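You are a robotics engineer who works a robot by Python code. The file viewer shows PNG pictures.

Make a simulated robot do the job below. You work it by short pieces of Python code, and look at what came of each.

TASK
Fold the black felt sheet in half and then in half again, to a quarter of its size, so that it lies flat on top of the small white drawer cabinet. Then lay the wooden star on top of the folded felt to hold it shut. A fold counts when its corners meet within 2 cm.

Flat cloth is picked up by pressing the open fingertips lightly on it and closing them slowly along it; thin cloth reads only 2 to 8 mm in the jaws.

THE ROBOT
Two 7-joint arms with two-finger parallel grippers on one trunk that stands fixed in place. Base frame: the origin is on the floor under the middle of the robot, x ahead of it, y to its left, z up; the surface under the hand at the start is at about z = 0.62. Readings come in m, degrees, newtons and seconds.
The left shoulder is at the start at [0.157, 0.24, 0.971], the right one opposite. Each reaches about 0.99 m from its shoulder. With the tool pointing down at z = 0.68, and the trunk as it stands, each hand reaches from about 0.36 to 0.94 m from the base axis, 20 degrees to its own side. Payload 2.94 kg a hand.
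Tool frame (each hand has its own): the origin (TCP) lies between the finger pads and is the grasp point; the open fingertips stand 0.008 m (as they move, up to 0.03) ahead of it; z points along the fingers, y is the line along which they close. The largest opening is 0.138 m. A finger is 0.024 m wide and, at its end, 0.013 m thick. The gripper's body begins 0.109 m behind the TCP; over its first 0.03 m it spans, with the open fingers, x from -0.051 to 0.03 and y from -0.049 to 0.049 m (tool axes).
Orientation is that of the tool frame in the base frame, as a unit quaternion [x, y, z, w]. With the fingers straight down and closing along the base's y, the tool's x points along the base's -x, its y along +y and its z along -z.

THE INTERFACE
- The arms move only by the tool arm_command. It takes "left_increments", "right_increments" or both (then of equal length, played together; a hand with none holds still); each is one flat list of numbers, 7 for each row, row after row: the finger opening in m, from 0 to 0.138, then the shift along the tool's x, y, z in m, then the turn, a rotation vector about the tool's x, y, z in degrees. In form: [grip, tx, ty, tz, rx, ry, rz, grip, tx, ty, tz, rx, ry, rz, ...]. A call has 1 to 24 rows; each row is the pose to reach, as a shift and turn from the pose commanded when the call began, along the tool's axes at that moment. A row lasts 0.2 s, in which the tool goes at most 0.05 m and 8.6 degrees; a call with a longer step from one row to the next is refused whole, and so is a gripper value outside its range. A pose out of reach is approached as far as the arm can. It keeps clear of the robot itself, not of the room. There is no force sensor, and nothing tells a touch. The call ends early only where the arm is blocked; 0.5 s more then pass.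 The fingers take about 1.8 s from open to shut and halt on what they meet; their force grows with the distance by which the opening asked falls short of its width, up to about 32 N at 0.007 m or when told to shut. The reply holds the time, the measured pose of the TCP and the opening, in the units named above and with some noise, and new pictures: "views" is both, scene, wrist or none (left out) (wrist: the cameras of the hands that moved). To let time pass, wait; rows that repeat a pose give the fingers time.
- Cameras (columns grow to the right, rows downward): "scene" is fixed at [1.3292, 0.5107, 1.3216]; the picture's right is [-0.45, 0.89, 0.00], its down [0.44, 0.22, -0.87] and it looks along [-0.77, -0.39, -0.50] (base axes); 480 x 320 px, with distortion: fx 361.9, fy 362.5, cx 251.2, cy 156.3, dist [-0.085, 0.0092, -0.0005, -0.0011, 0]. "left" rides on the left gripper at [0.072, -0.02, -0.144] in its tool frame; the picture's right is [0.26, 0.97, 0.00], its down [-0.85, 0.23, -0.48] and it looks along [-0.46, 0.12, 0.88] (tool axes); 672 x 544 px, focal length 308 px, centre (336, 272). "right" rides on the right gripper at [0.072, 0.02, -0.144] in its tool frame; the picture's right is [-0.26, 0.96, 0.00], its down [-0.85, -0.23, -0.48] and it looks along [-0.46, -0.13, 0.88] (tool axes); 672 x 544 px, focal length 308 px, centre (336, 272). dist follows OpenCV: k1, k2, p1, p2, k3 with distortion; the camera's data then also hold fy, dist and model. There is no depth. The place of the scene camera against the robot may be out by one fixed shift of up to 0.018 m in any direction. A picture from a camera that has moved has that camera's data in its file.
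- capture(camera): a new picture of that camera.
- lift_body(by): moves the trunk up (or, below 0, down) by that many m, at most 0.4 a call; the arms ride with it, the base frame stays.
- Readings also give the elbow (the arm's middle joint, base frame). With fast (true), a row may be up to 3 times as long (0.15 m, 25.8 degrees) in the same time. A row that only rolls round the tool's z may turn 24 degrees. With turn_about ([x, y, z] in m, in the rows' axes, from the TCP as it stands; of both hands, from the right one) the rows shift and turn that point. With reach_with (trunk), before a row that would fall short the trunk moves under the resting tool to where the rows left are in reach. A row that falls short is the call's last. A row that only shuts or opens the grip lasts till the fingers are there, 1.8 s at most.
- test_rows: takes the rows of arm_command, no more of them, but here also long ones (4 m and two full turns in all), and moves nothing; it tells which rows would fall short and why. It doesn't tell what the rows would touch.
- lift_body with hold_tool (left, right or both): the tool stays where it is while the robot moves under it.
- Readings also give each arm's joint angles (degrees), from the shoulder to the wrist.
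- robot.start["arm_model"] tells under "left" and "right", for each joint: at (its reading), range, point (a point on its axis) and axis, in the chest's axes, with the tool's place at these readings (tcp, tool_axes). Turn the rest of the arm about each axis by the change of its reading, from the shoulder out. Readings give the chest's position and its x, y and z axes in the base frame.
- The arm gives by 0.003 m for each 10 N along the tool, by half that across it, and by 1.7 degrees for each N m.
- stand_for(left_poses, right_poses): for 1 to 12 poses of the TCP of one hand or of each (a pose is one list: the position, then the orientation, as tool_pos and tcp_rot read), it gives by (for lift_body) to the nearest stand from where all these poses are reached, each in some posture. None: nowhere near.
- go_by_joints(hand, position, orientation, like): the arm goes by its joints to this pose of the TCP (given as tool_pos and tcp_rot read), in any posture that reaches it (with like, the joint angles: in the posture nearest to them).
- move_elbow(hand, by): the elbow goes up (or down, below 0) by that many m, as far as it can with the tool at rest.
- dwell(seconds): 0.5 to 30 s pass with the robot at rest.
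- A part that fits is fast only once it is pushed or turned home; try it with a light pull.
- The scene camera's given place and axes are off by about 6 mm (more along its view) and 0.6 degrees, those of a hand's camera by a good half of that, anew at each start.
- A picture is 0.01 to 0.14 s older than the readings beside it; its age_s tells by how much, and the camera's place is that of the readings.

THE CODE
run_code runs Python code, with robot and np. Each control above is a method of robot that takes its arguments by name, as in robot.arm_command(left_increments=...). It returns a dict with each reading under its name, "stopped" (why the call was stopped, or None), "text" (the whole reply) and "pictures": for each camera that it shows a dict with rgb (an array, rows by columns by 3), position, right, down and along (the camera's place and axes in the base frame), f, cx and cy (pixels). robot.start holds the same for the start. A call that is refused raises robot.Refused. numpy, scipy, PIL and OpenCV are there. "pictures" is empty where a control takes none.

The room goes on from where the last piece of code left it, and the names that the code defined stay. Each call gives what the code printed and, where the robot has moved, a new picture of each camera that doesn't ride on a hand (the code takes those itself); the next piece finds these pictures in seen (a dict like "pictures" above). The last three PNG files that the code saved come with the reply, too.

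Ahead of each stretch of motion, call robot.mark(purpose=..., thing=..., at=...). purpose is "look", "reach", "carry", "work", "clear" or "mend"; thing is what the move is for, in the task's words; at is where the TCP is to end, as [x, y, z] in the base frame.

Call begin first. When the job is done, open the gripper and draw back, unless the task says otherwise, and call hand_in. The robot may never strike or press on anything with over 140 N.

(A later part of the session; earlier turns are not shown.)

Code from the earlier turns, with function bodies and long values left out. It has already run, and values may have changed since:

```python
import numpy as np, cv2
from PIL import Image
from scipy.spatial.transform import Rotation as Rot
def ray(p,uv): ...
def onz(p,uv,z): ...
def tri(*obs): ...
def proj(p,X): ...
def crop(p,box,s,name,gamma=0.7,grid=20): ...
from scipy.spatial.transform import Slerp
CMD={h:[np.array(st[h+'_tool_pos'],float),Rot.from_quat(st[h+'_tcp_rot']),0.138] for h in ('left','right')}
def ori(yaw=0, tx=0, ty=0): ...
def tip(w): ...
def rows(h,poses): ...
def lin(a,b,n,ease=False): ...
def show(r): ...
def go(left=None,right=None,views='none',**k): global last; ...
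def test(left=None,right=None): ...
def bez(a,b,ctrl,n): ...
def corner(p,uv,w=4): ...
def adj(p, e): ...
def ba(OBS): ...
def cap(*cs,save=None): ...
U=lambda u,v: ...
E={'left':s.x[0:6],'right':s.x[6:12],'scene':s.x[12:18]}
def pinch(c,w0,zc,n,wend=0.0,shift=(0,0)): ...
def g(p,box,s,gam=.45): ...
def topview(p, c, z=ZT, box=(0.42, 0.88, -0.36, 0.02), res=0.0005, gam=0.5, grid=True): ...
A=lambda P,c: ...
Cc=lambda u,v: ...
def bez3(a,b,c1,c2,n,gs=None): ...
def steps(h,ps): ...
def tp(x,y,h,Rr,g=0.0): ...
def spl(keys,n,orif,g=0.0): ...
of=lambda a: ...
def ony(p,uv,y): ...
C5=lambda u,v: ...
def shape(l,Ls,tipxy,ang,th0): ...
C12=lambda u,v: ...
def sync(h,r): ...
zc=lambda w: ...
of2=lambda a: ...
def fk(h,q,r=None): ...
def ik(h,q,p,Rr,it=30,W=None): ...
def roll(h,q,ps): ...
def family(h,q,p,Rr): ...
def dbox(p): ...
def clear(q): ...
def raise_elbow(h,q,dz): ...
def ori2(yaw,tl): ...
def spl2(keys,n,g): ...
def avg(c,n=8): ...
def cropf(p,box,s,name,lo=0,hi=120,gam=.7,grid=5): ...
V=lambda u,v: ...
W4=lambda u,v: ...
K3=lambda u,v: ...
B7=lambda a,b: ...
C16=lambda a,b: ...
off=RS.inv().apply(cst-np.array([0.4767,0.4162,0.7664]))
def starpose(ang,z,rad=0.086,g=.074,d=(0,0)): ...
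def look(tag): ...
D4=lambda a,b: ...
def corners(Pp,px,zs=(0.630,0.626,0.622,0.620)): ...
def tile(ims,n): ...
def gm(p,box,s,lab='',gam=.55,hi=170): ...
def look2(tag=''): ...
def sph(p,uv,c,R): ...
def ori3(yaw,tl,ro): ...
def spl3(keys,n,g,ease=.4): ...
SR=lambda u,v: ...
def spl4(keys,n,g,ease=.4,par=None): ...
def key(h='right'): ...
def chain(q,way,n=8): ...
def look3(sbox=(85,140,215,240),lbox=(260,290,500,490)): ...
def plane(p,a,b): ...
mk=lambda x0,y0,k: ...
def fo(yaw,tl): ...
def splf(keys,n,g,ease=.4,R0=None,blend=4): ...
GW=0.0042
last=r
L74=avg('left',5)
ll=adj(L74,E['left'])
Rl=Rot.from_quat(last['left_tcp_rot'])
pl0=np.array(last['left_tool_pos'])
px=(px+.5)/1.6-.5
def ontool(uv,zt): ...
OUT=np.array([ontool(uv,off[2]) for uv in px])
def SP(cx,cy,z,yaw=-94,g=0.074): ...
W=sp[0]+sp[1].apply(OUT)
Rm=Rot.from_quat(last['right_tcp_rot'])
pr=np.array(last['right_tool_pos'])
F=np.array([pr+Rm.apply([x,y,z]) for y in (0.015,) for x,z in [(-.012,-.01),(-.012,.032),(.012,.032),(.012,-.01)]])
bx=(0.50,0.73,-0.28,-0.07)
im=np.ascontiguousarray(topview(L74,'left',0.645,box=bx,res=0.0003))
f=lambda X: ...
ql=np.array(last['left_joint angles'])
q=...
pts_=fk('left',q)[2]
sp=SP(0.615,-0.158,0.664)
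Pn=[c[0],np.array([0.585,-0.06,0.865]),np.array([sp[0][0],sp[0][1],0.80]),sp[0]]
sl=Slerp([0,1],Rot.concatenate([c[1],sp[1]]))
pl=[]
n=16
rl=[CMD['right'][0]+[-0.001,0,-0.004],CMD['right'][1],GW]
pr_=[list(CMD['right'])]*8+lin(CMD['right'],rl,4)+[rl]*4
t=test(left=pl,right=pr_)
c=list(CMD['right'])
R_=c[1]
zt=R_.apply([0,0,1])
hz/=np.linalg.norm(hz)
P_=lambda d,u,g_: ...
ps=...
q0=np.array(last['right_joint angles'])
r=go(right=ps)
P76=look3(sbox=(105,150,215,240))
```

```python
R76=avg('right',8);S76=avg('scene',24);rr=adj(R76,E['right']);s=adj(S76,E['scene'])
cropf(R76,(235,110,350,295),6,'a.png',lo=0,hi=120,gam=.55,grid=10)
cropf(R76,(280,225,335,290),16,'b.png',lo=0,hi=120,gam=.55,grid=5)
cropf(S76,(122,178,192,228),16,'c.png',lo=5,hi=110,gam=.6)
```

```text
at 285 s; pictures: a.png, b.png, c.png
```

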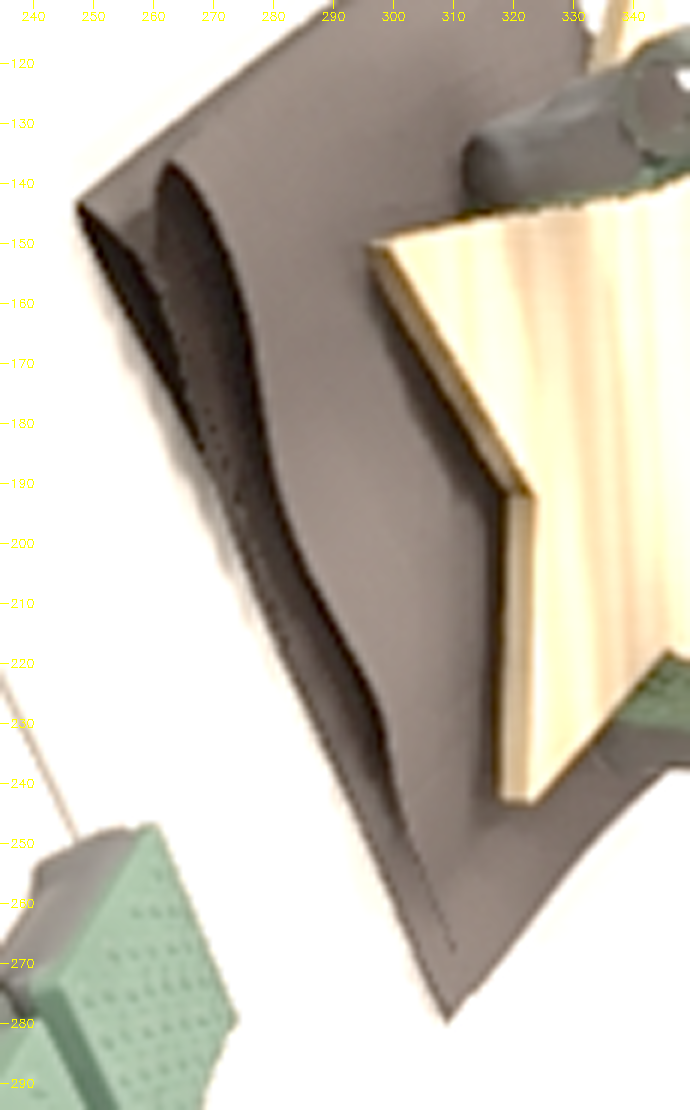

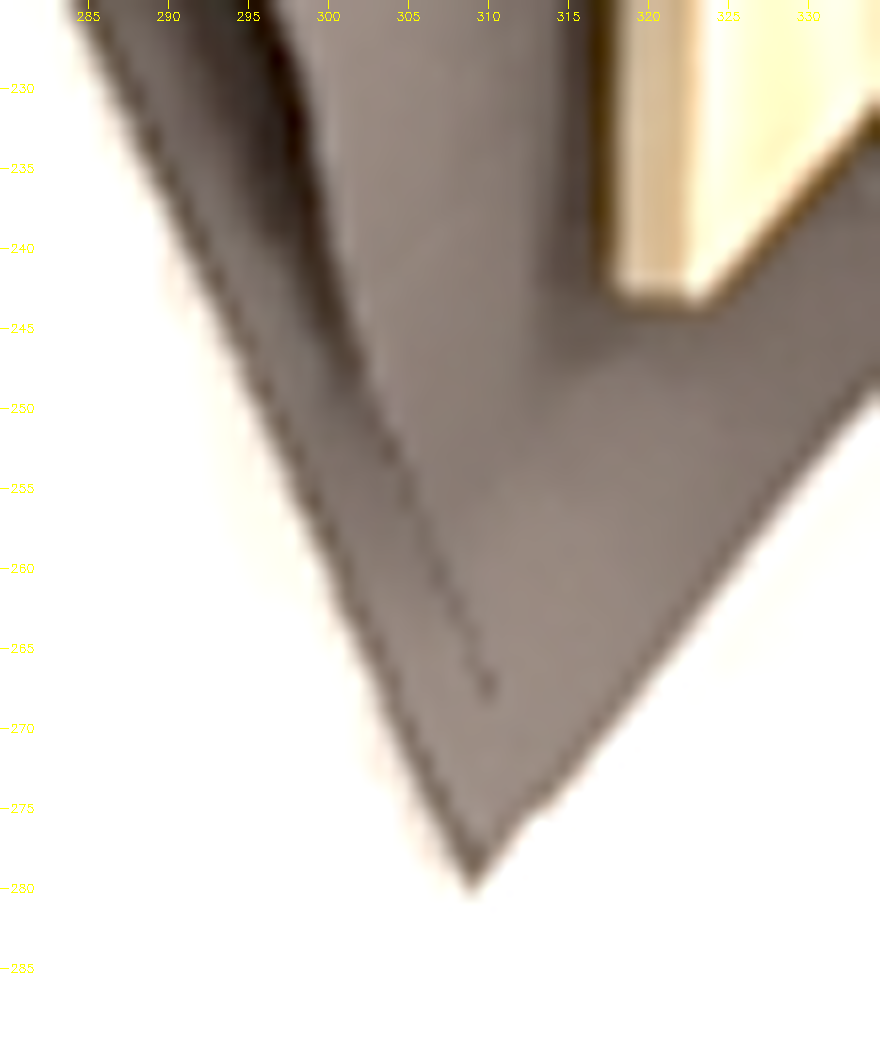

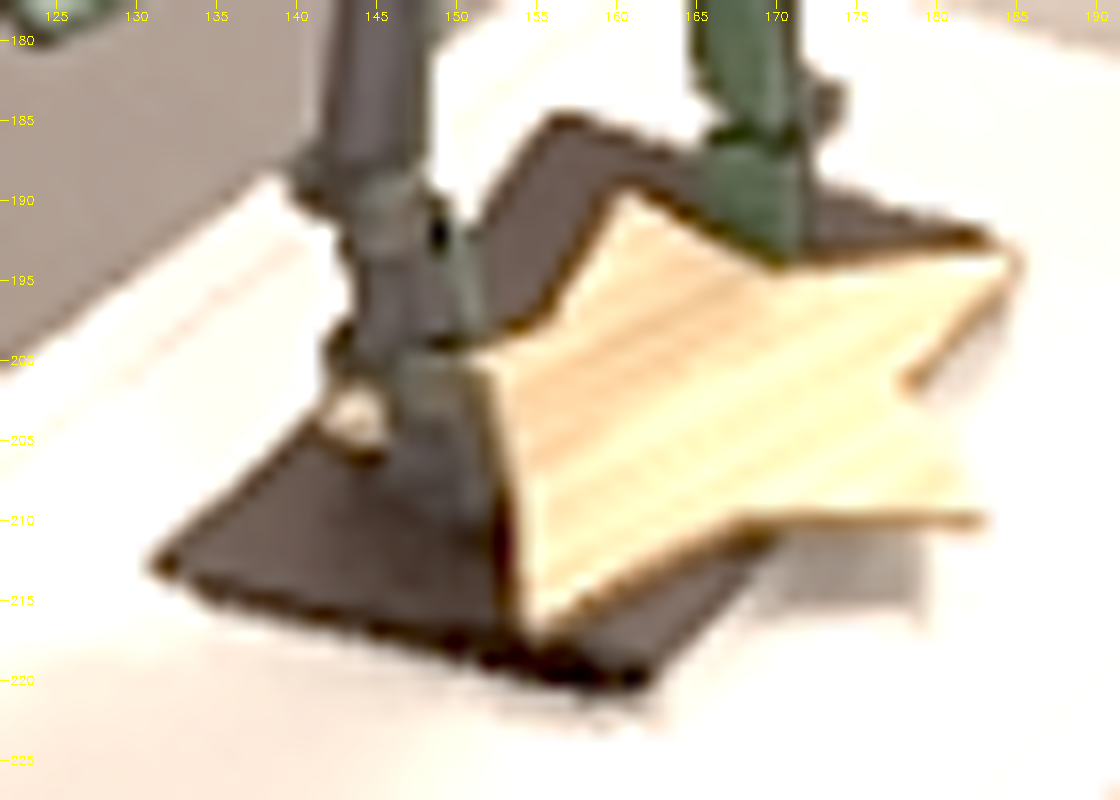

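```python
ll=A(P76,'left')
LC=mk(170,40,3)
print('outermost corner',tri((rr,(309,280)),(s,(130.6,213))),onz(rr,(309,280),0.622))
print('top outer corner',onz(rr,(313.5,274.7),0.626))
print('tube B end',onz(rr,(247.5,143.3),0.622),'tube A end',tri((rr,(263,136)),(s,(156,184.5)),(ll,LC(160,858))))
print('star tip near-left top',tri((rr,(299,150)),(ll,LC(264,752))),'bottom',)
print('star tip near-right top',tri((rr,(323.3,243.5)),(ll,LC(661,840))))
X=tri((rr,(323.3,243.5)),(ll,LC(661,840)))[0]
print([(z,proj(rr,X-[0,0,z]).round(1)) for z in (0.004,0.006,0.008)])
Rl=Rot.from_quat(last['left_tcp_rot']);pl0=np.array(last['left_tool_pos'])
for zt_ in (0.0247,0.028): print(zt_,pl0+Rl.apply([0,-0.047,zt_]),proj(rr,pl0+Rl.apply([0,-0.047,zt_])).round(1))
print('vertex',tri((rr,SR(387,116)),(ll,LC(120,325))),'far fold end',tri((s,(162,220)),(ll,LC(937,377))))
```

```text
outermost corner (array([ 0.6928, -0.2354,  0.6181]), [0.0015, 0.0015]) [ 0.6879 -0.2382  0.622 ]
top outer corner [ 0.6839 -0.2334  0.626 ]
tube B end [ 0.5459 -0.2497  0.622 ] tube A end (array([ 0.5444, -0.2499,  0.6373]), [0.0029, 0.0043, 0.002])
star tip near-left top (array([ 0.5644, -0.2158,  0.6404]), [0.0005, 0.0005]) bottom
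star tip near-right top (array([ 0.6531, -0.2215,  0.6413]), [0.0012, 0.0012])
[(0.004, array([[320.6, 244.3]])), (0.006, array([[318.9, 244.1]])), (0.008, array([[317.3, 243.9]]))]
0.0247 [ 0.5643 -0.1747  0.6369] [[321.4 135.4]]
0.028 [ 0.5643 -0.1747  0.6336] [[318.5 135.8]]
vertex (array([ 0.5304, -0.1376,  0.6262]), [0.0004, 0.0004]) far fold end (array([ 0.6823, -0.1181,  0.6257]), [0.0003, 0.0003])
at 285 s; pictures: none, as the robot has not moved
```

```python
c=list(CMD['left']);sp2=SP(0.613,-0.185,0.664,yaw=-85)
sl=Slerp([0,1],Rot.concatenate([c[1],sp2[1]]))
prof=[(0,0.661),(0,0.658),(0,0.658),(0,0.666),(0,0.678),(0.05,0.688),(0.3,0.693),(0.65,0.693),(0.92,0.688),(1,0.679),(1,0.670),(1,0.664)]
pl=[]
for a,z in prof:
    p=c[0]*(1-a)+sp2[0]*a;p=np.array([p[0],p[1],z]);pl.append([p,sl(a),0.074])
cr=list(CMD['right']);R2=Rot.from_euler('x',-6,degrees=True)*cr[1]
rb=[cr[0]+[-0.004,-0.058,0.035],R2,0.08]
pr_=lin(cr,rb,6,True)+[rb]*6
q0=np.array(last['right_joint angles']);q,e=roll('right',q0,pr_)[-1];print(q,e,clear(q))
t=test(left=pl,right=pr_)
if 'every row is in reach' in t['text']:
    robot.mark(purpose='carry',thing='wooden star (press the fold, then to the middle of the felt)',at=sp2[0].round(3).tolist())
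    r=go(left=pl,right=pr_)
    if r['stopped']: sync('right',r);sync('left',r)
    P77=look3(sbox=(105,150,215,240))
    crop(P77['left'],(170,40,530,400),3,'a.png',gamma=.55,grid=50)
```

```text
[ 66. 103. -59. 100. 156. -63.  -3.] [ 0.233 -0.604  1.044] 0.09268689995793915
every row is in reach
t 288.1 stopped None
left [ 0.612  -0.2061  0.6622] err [-3.3202  0.1194 -1.8   ] rot err [-0.1 -0.1 -0.4] grip 0.0813 J [111.7, 11.4, -86.0, 78.6, 94.7, -77.9, 4.2] elb [0.5127, 0.1343, 0.9899]
right [ 0.5948 -0.378   0.7613] err [ 3.0068 -1.872   1.9901] rot err [-0.1 -0.1 -0.3] grip 0.0796 J [65.3, 102.6, -58.3, 100.2, 155.6, -62.6, -2.5] elb [0.2331, -0.5988, 1.0445]
at 288 s; pictures: scene, b.png, c.png, a.png
```

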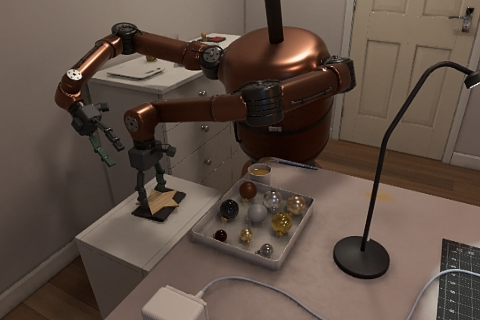

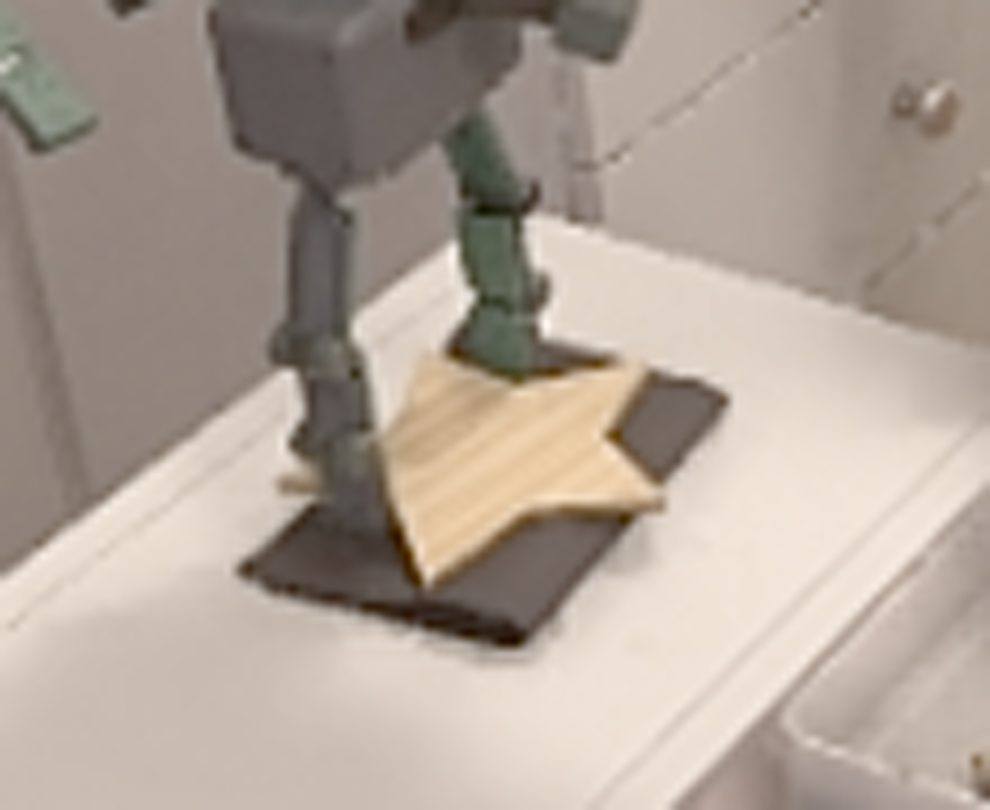

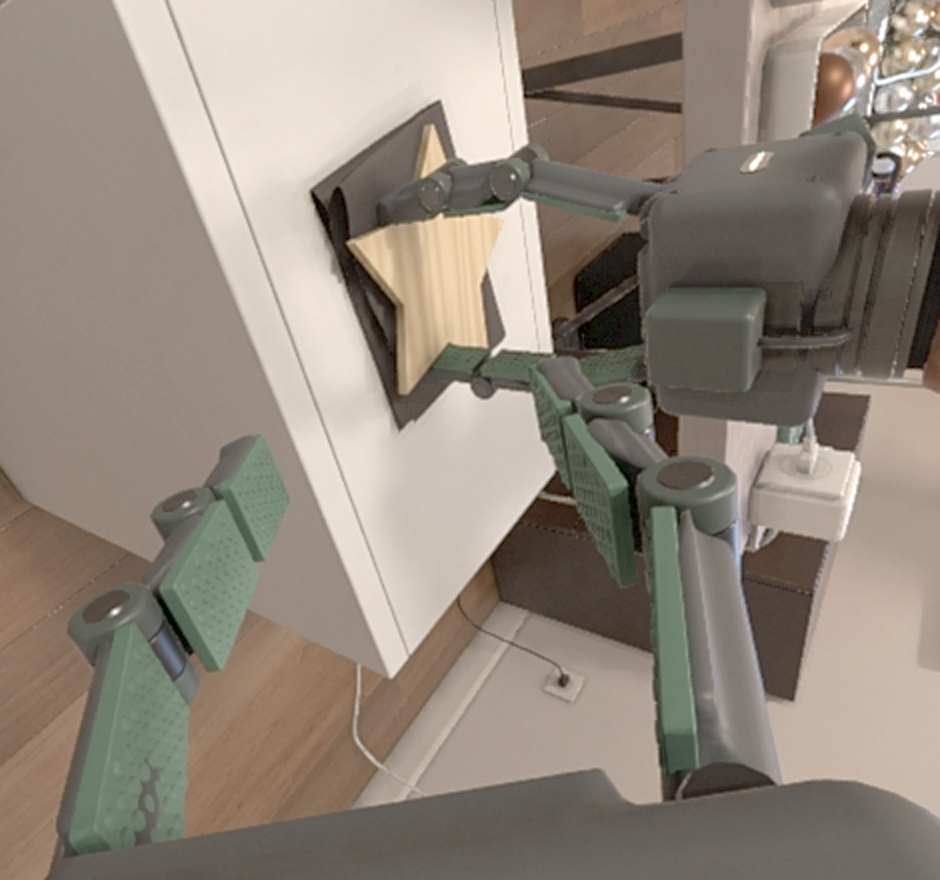

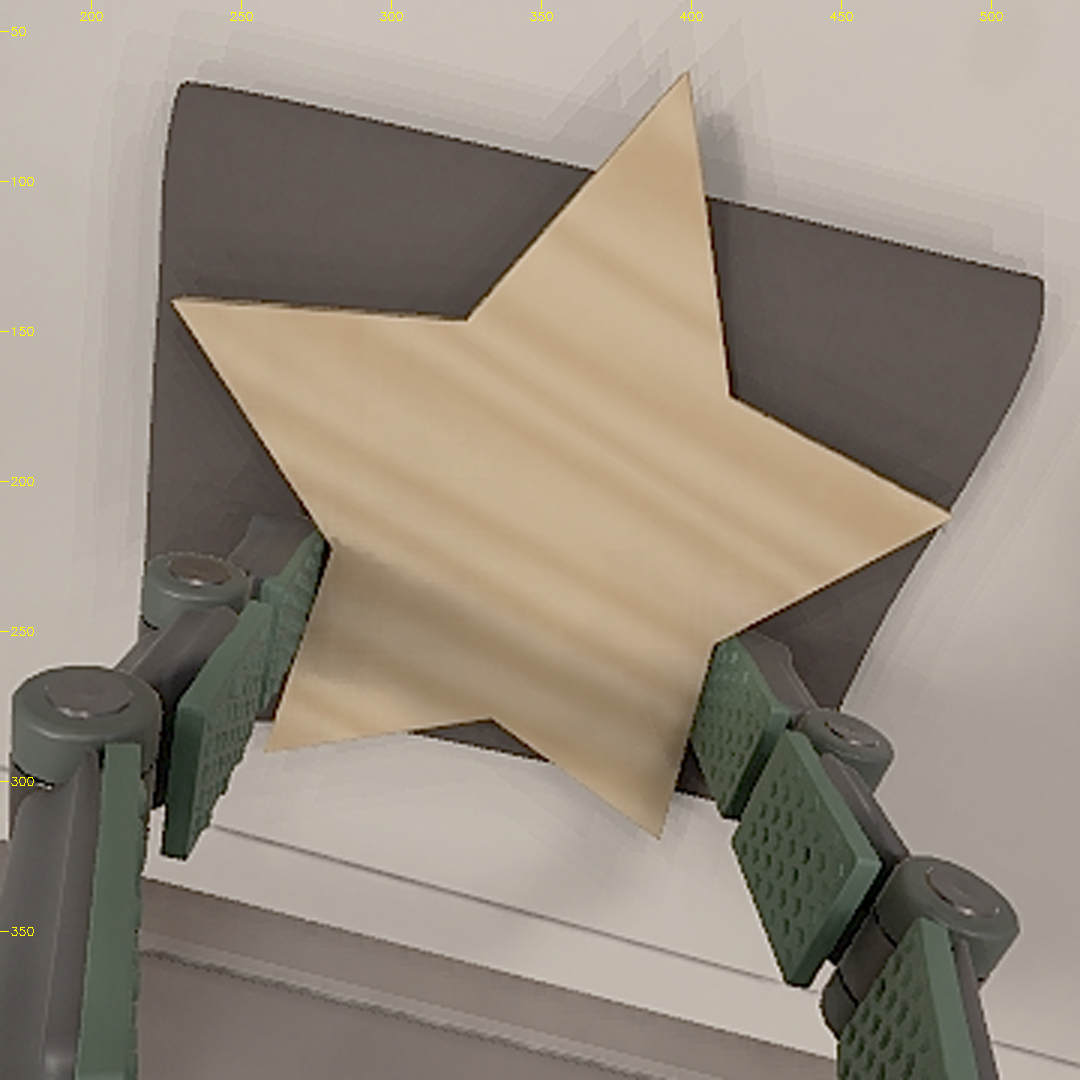

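```python
R77=avg('right',10);S77=avg('scene',24);rr=adj(R77,E['right']);s=adj(S77,E['scene'])
cropf(R77,(275,105,365,255),7,'a.png',lo=0,hi=120,gam=.55,grid=10)
cropf(R77,(312,205,357,252),20,'b.png',lo=0,hi=110,gam=.55,grid=5)
cropf(S77,(122,178,192,228),16,'c.png',lo=5,hi=110,gam=.6)
```

```text
at 288 s; pictures: a.png, b.png, c.png
```

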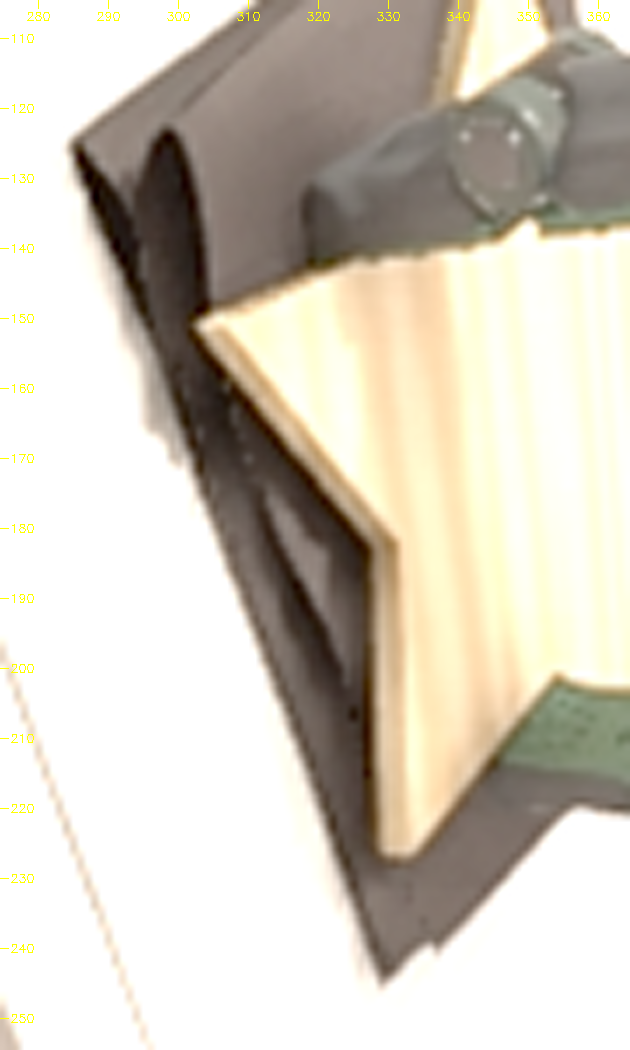

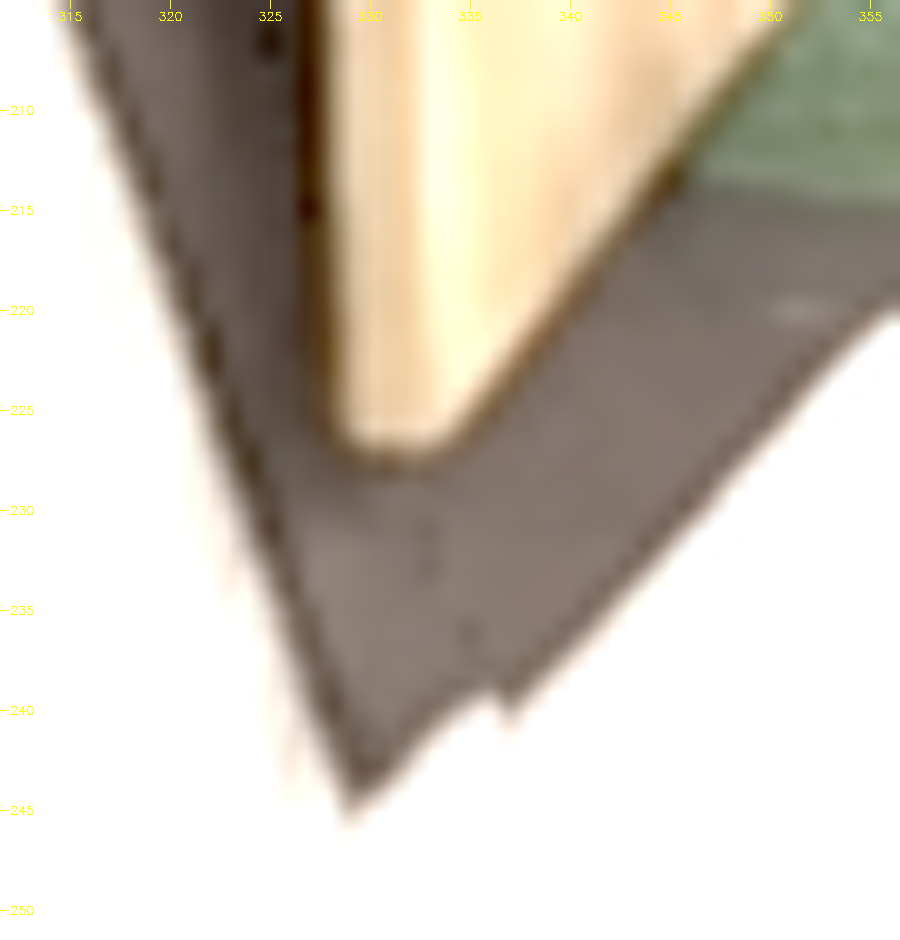

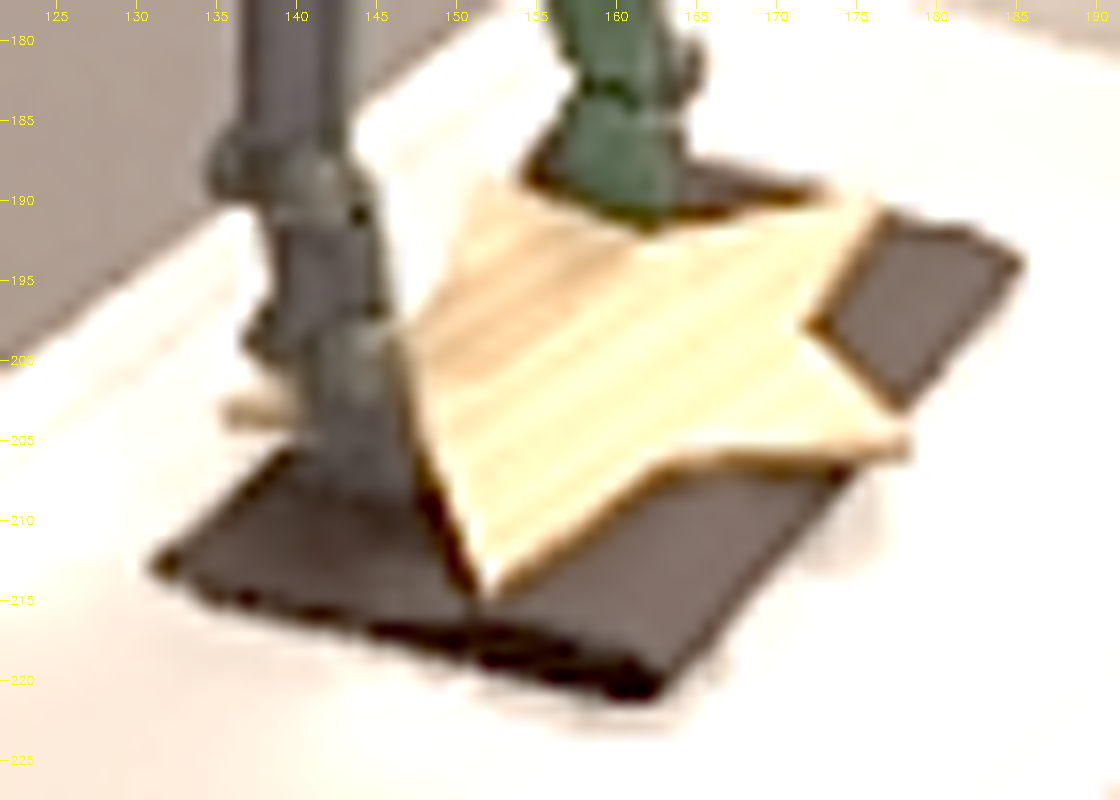

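```python
print({h:(np.round(CMD[h][0],4), np.round(CMD[h][1].as_quat(),4), CMD[h][2]) for h in CMD})
print(sp2)
print(last['text'] if isinstance(last,dict) and 'text' in last else type(last))
```

```text
{'left': (array([ 0.6153, -0.2062,  0.664 ]), array([0.6756, 0.7373, 0.    , 0.    ]), 0.074), 'right': (array([ 0.5918, -0.3761,  0.7593]), array([0.0111, 0.8969, 0.4386, 0.0543]), 0.08)}
[array([ 0.6153, -0.2062,  0.664 ]), Rotation.from_matrix(array([[-0.0872,  0.9962,  0.    ],
                            [ 0.9962,  0.0872,  0.    ],
                            [ 0.    ,  0.    , -1.    ]])), 0.074]
clock: 288.1
left_tool_pos: [0.612, -0.2061, 0.6622]
left_tcp_rot: [0.678, 0.735, 0.0, 0.001]
left_grip_width: 0.0813
left_joint angles: [111.7, 11.4, -86.0, 78.6, 94.7, -77.9, 4.2]
left_elbow: [0.5127, 0.1343, 0.9899]
right_tool_pos: [0.5948, -0.378, 0.7613]
right_tcp_rot: [0.013, 0.897, 0.438, 0.056]
right_grip_width: 0.0796
right_joint angles: [65.3, 102.6, -58.3, 100.2, 155.6, -62.6, -2.5]
right_elbow: [0.2331, -0.5988, 1.0445]
left joints allow a turn about the tool's z of: [170.0, -170.0]
right joints allow a turn about the tool's z of: [170.0, -170.0]
trunk travel left (down, up): [-0.135, 0.599]
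chest position: [0.1047, -0.0007, 0.9649]
chest axes: [[0.9564, 0.0003, -0.292], [0.0, 1.0, 0.001], [0.292, -0.001, 0.9564]]
at 288 s; pictures: none, as the robot has not moved
```

```python
sp3=SP(0.613,-0.185,0.658,yaw=-85)
robot.mark(purpose='carry',thing='wooden star',at=[float(v) for v in sp3[0]])
r=go(left=lin(CMD['left'],sp3,3,True))
P=look3()
```

```text
t 289.2 stopped None
left [ 0.6132 -0.2061  0.657 ] err [-2.1202  0.1194 -1.    ] rot err [-0.1 -0.1 -0.4] grip 0.0813 J [111.4, 11.2, -86.2, 78.3, 94.3, -77.7, 4.2] elb [0.5115, 0.1344, 0.9841]
right [ 0.5949 -0.378   0.7613] err [ 3.1068 -1.872   1.9901] rot err [-0.1 -0.1 -0.3] grip 0.0796 J [65.3, 102.6, -58.3, 100.2, 155.6, -62.6, -2.5] elb [0.2331, -0.5988, 1.0445]
at 289 s; pictures: scene, a.png, b.png, c.png
```

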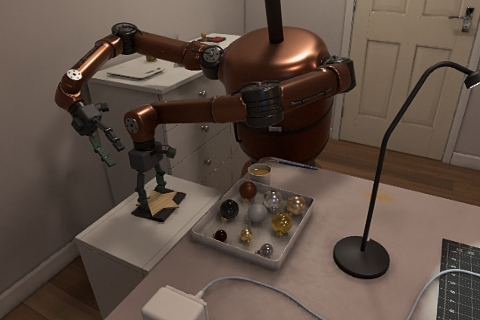

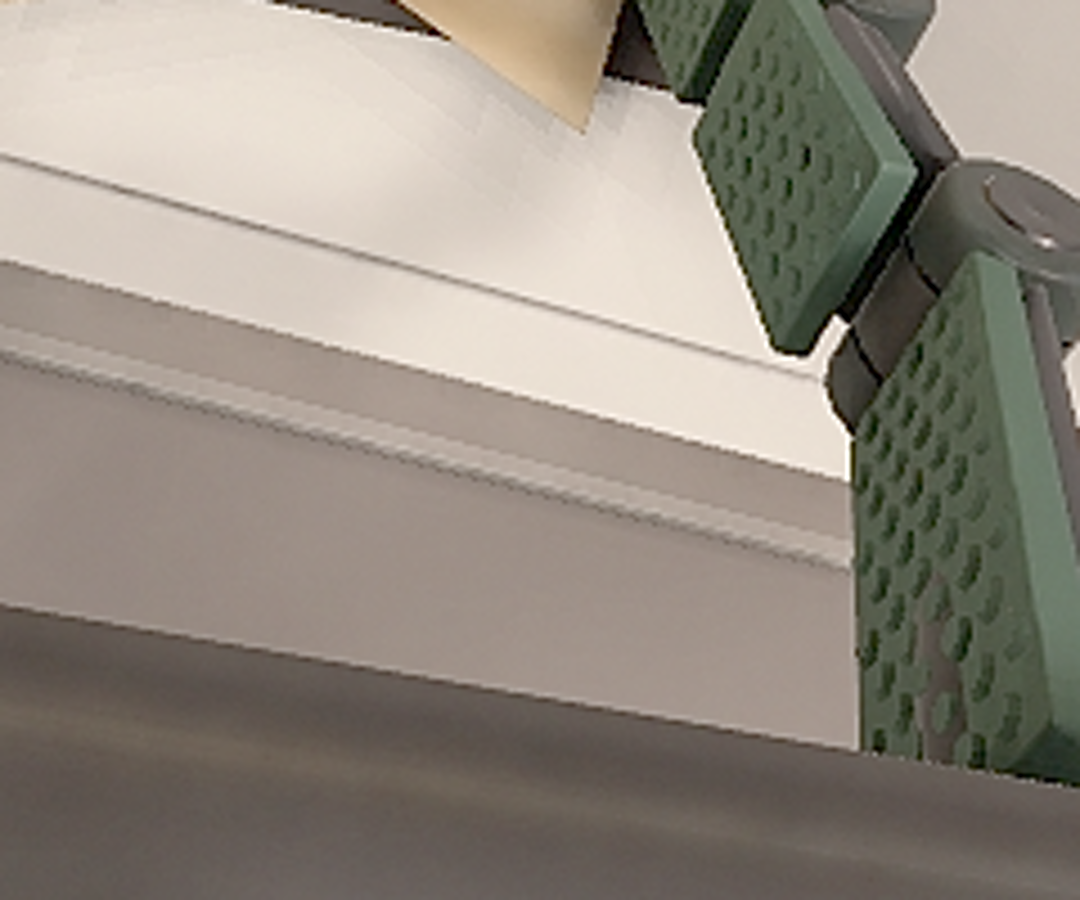

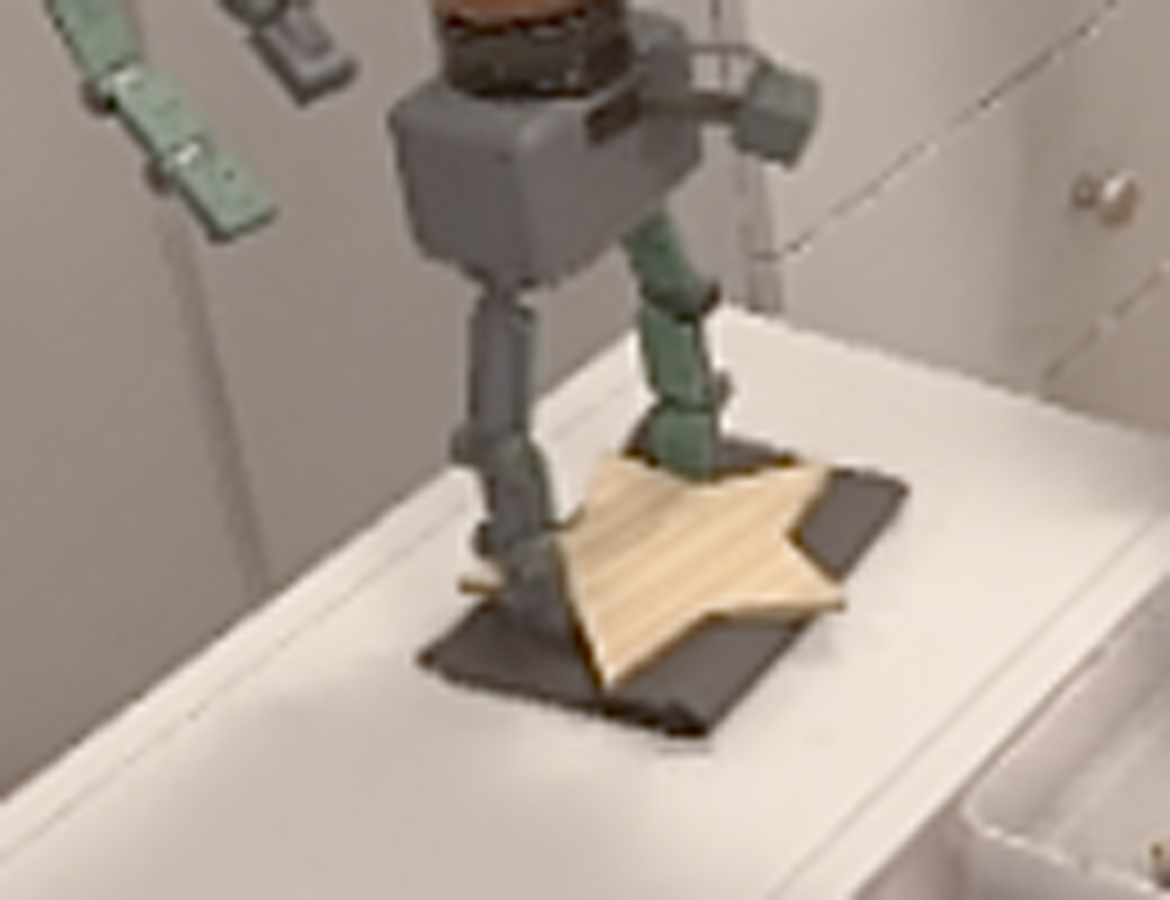

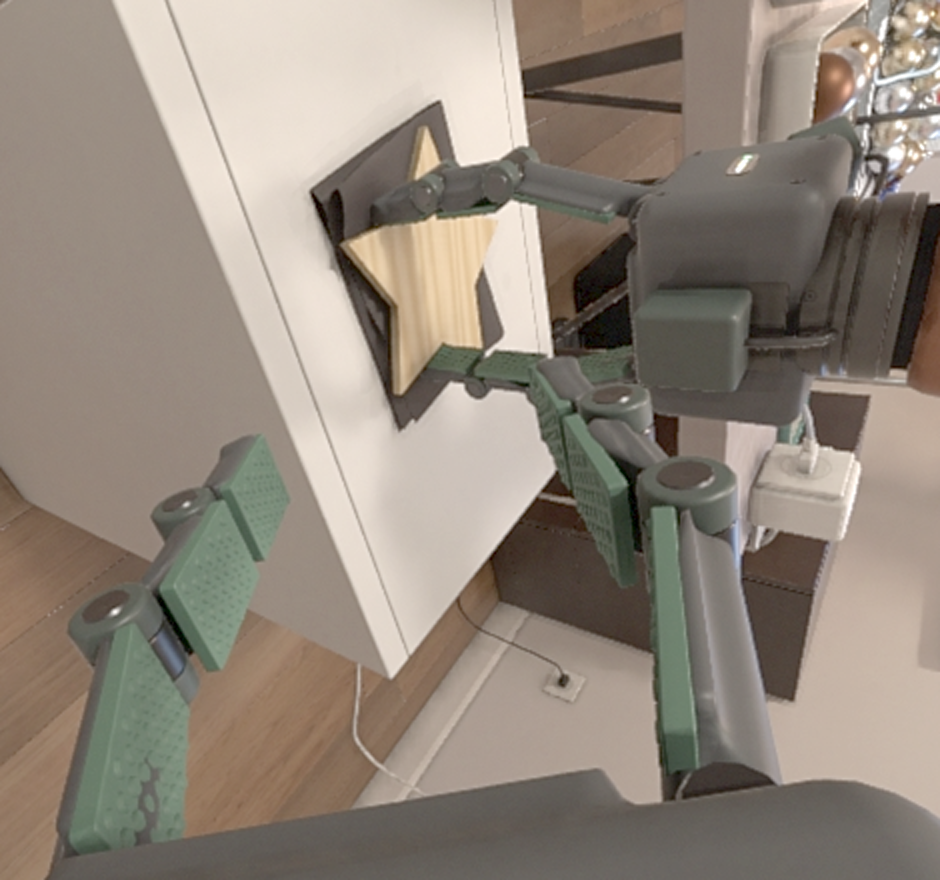

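```python
R78=avg('right',10); S78=avg('scene',12); L78=avg('left',6)
cropf(R78,(270,60,400,260),5,'a.png',0,140,0.7,20)
cropf(R78,(305,205,365,255),16,'b.png',0,120,0.7,5)
cropf(L78,(190,130,470,340),4,'c.png',0,160,0.7,20)
```

```text
at 289 s; pictures: a.png, b.png, c.png
```

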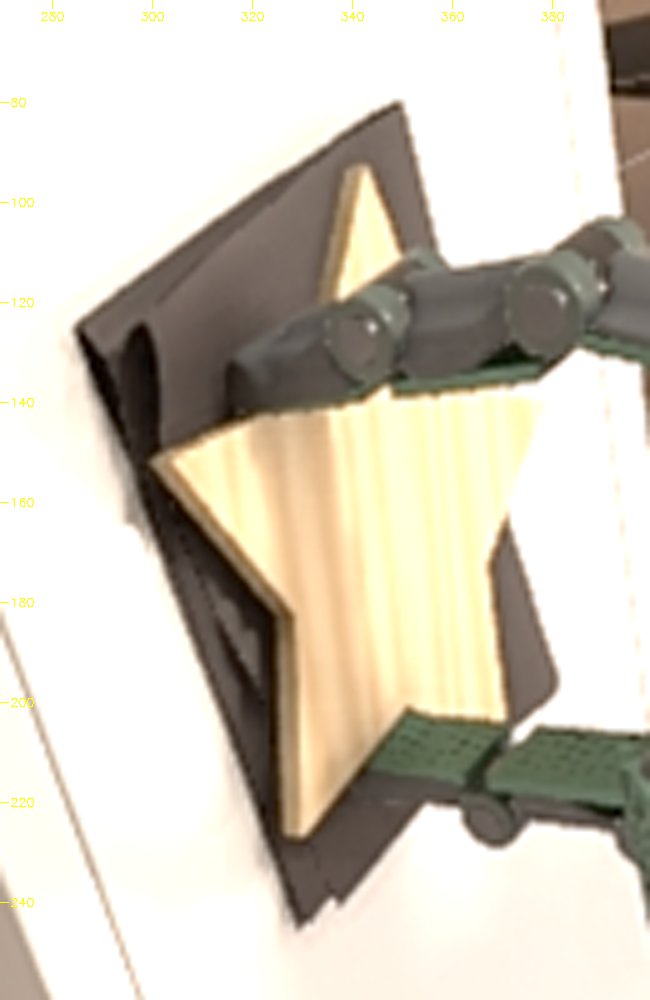

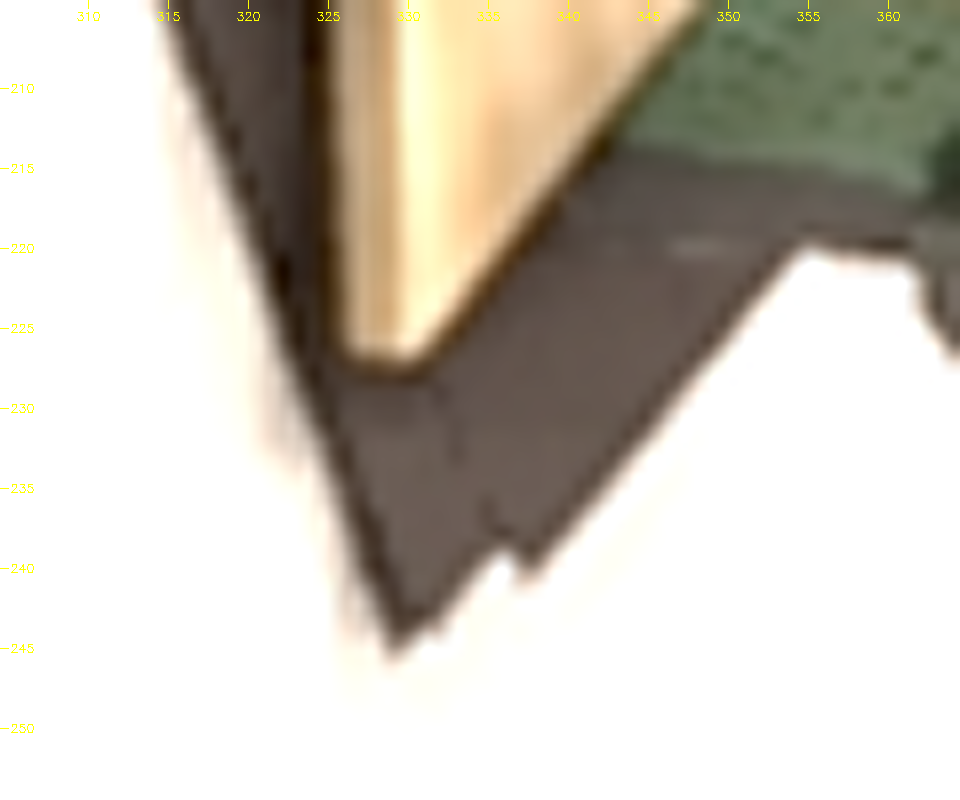

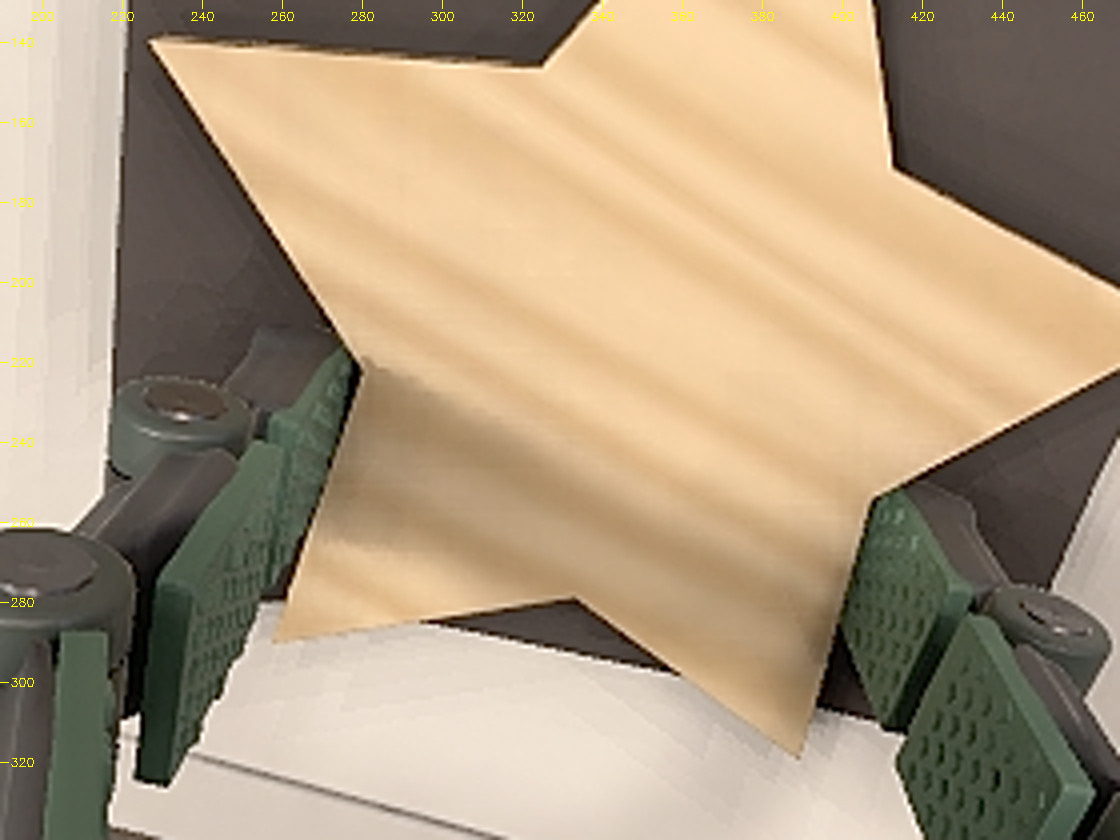

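```python
p0=CMD['left'][0].copy(); R0=CMD['left'][1]
pend=np.array([0.575,-0.125,0.87])
up1=[p0+np.array([0,0,0.06]),R0,0.104]
# open, then one flowing path up and back
o1=[p0+np.array([0,0,0.0015]),R0,0.104]
def bez(P,t):
    P=[np.array(p,float) for p in P]
    while len(P)>1: P=[(1-t)*a+t*b for a,b in zip(P[:-1],P[1:])]
    return P[0]
ts=[0.5*t+0.5*(0.5-0.5*np.cos(np.pi*t)) for t in np.linspace(0,1,10)[1:]]
path=[[bez([o1[0],o1[0]+[0,0,0.09],o1[0]+[0,0,0.18],pend],t),R0,0.104] for t in ts]
print([np.round(p[0],3) for p in path])
```

```text
[array([ 0.615, -0.206,  0.679]), array([ 0.615, -0.206,  0.705]), array([ 0.614, -0.204,  0.737]), array([ 0.612, -0.2  ,  0.771]), array([ 0.608, -0.191,  0.803]), array([ 0.601, -0.177,  0.83 ]), array([ 0.592, -0.16 ,  0.85 ]), array([ 0.583, -0.141,  0.863]), array([ 0.575, -0.125,  0.87 ])]
at 289 s; pictures: none, as the robot has not moved
```

```python
t_=test(left=[o1]+path)
robot.mark(purpose='clear',thing='wooden star',at=[float(v) for v in pend])
r=go(left=[o1,o1,o1])
if not r['stopped'] and r['left_grip_width']>0.095:
    r=go(left=path)
R79=avg('right',10); S79=avg('scene',12); L79=avg('left',6)
cropf(R79,(260,50,420,270),4.5,'a.png',0,200,0.7,20)
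cropf(S79,(115,170,205,240),11,'b.png',0,220,0.7,10)
cropf(L79,(0,0,672,544),1.6,'c.png',0,230,0.7,40)
```

```text
every row is in reach
t 290.2 stopped None
left [ 0.6134 -0.206   0.6584] err [-1.9202  0.2194 -1.1   ] rot err [ 0.1 -0.1 -0.4] grip 0.1041 J [112.0, 11.1, -87.0, 78.0, 95.3, -77.0, 3.9] elb [0.5095, 0.1323, 0.9912]
right [ 0.5947 -0.378   0.7613] err [ 2.9068 -1.872   1.9901] rot err [-0.1 -0.1 -0.3] grip 0.0796 J [65.2, 102.4, -58.3, 100.1, 155.5, -62.6, -2.6] elb [0.2331, -0.5988, 1.0445]
t 292.6 stopped None
left [ 0.5734 -0.1245  0.8691] err [-1.6  0.5 -0.9] rot err [-0.1 -0.1 -0.4] grip 0.1041 J [124.3, 30.4, -73.8, 97.4, 109.5, -90.5, 9.2] elb [0.505, 0.2266, 1.1121]
right [ 0.5943 -0.3784  0.7609] err [ 2.5068 -2.272   1.5901] rot err [-0.1 -0.1 -0.3] grip 0.0796 J [65.2, 102.5, -58.3, 100.2, 155.6, -62.6, -2.6] elb [0.2331, -0.5988, 1.0445]
at 293 s; pictures: scene, a.png, b.png, c.png
```

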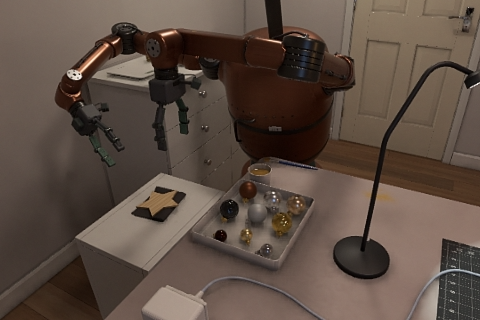

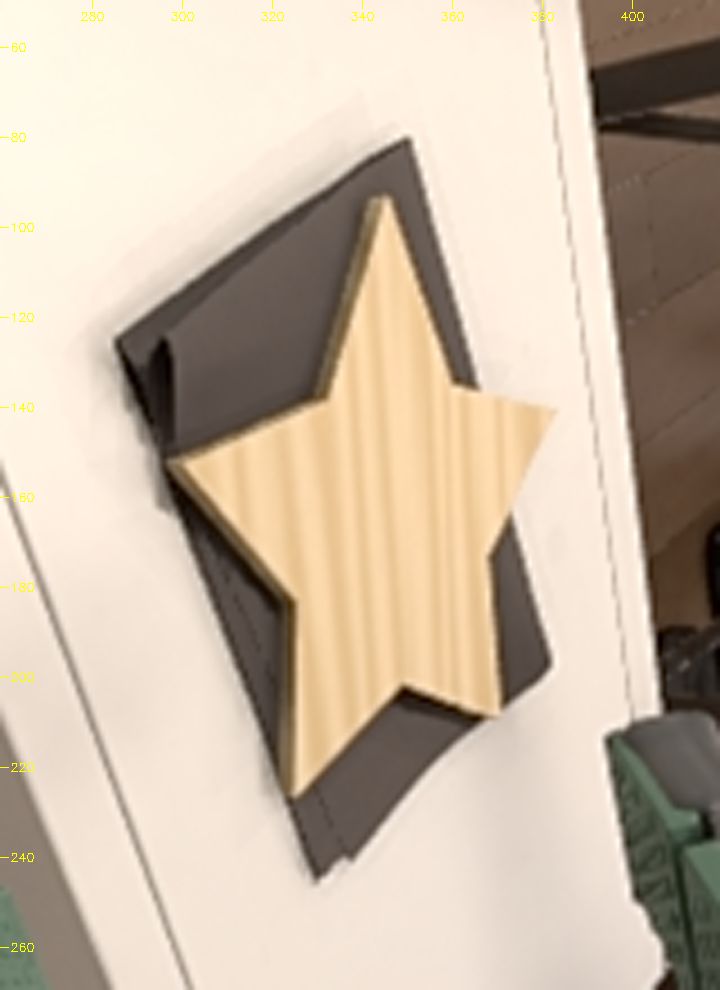

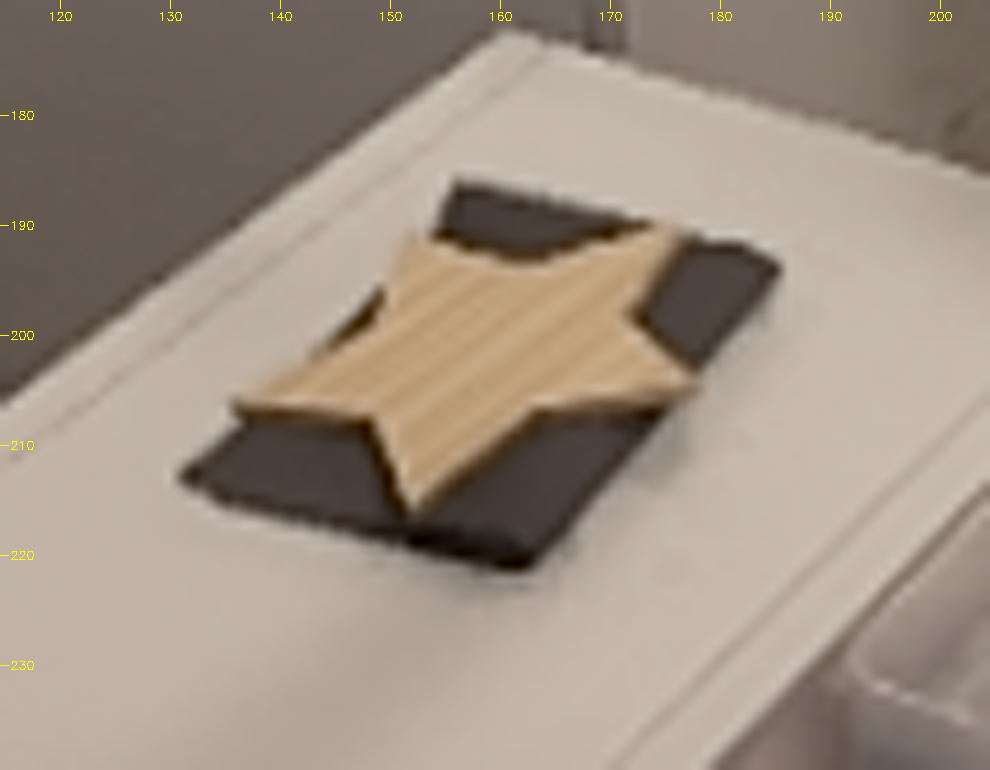

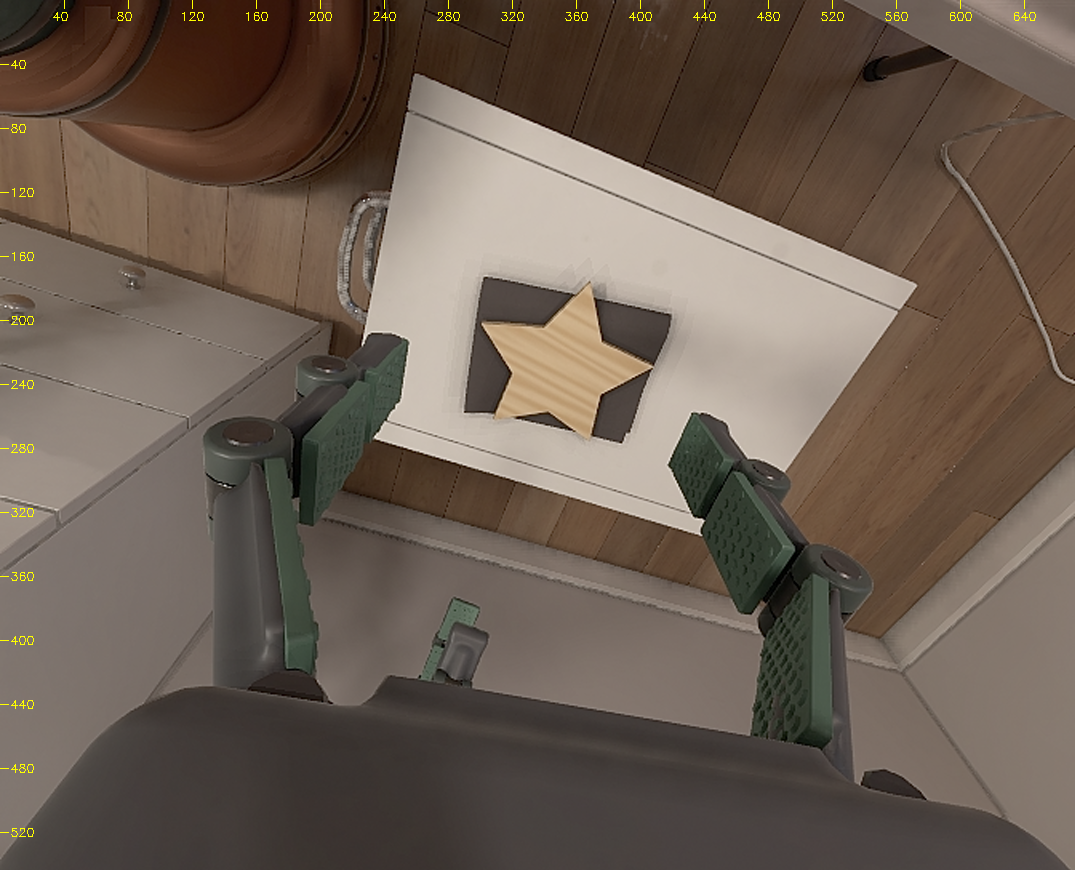

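```python
cropf(L79,(280,160,430,290),7,'a.png',20,130,0.8,10)
cropf(R79,(275,105,325,175),14,'b.png',0,130,0.7,5)
cropf(R79,(305,205,365,255),16,'c.png',0,120,0.7,5)
```

```text
at 293 s; pictures: a.png, b.png, c.png
```

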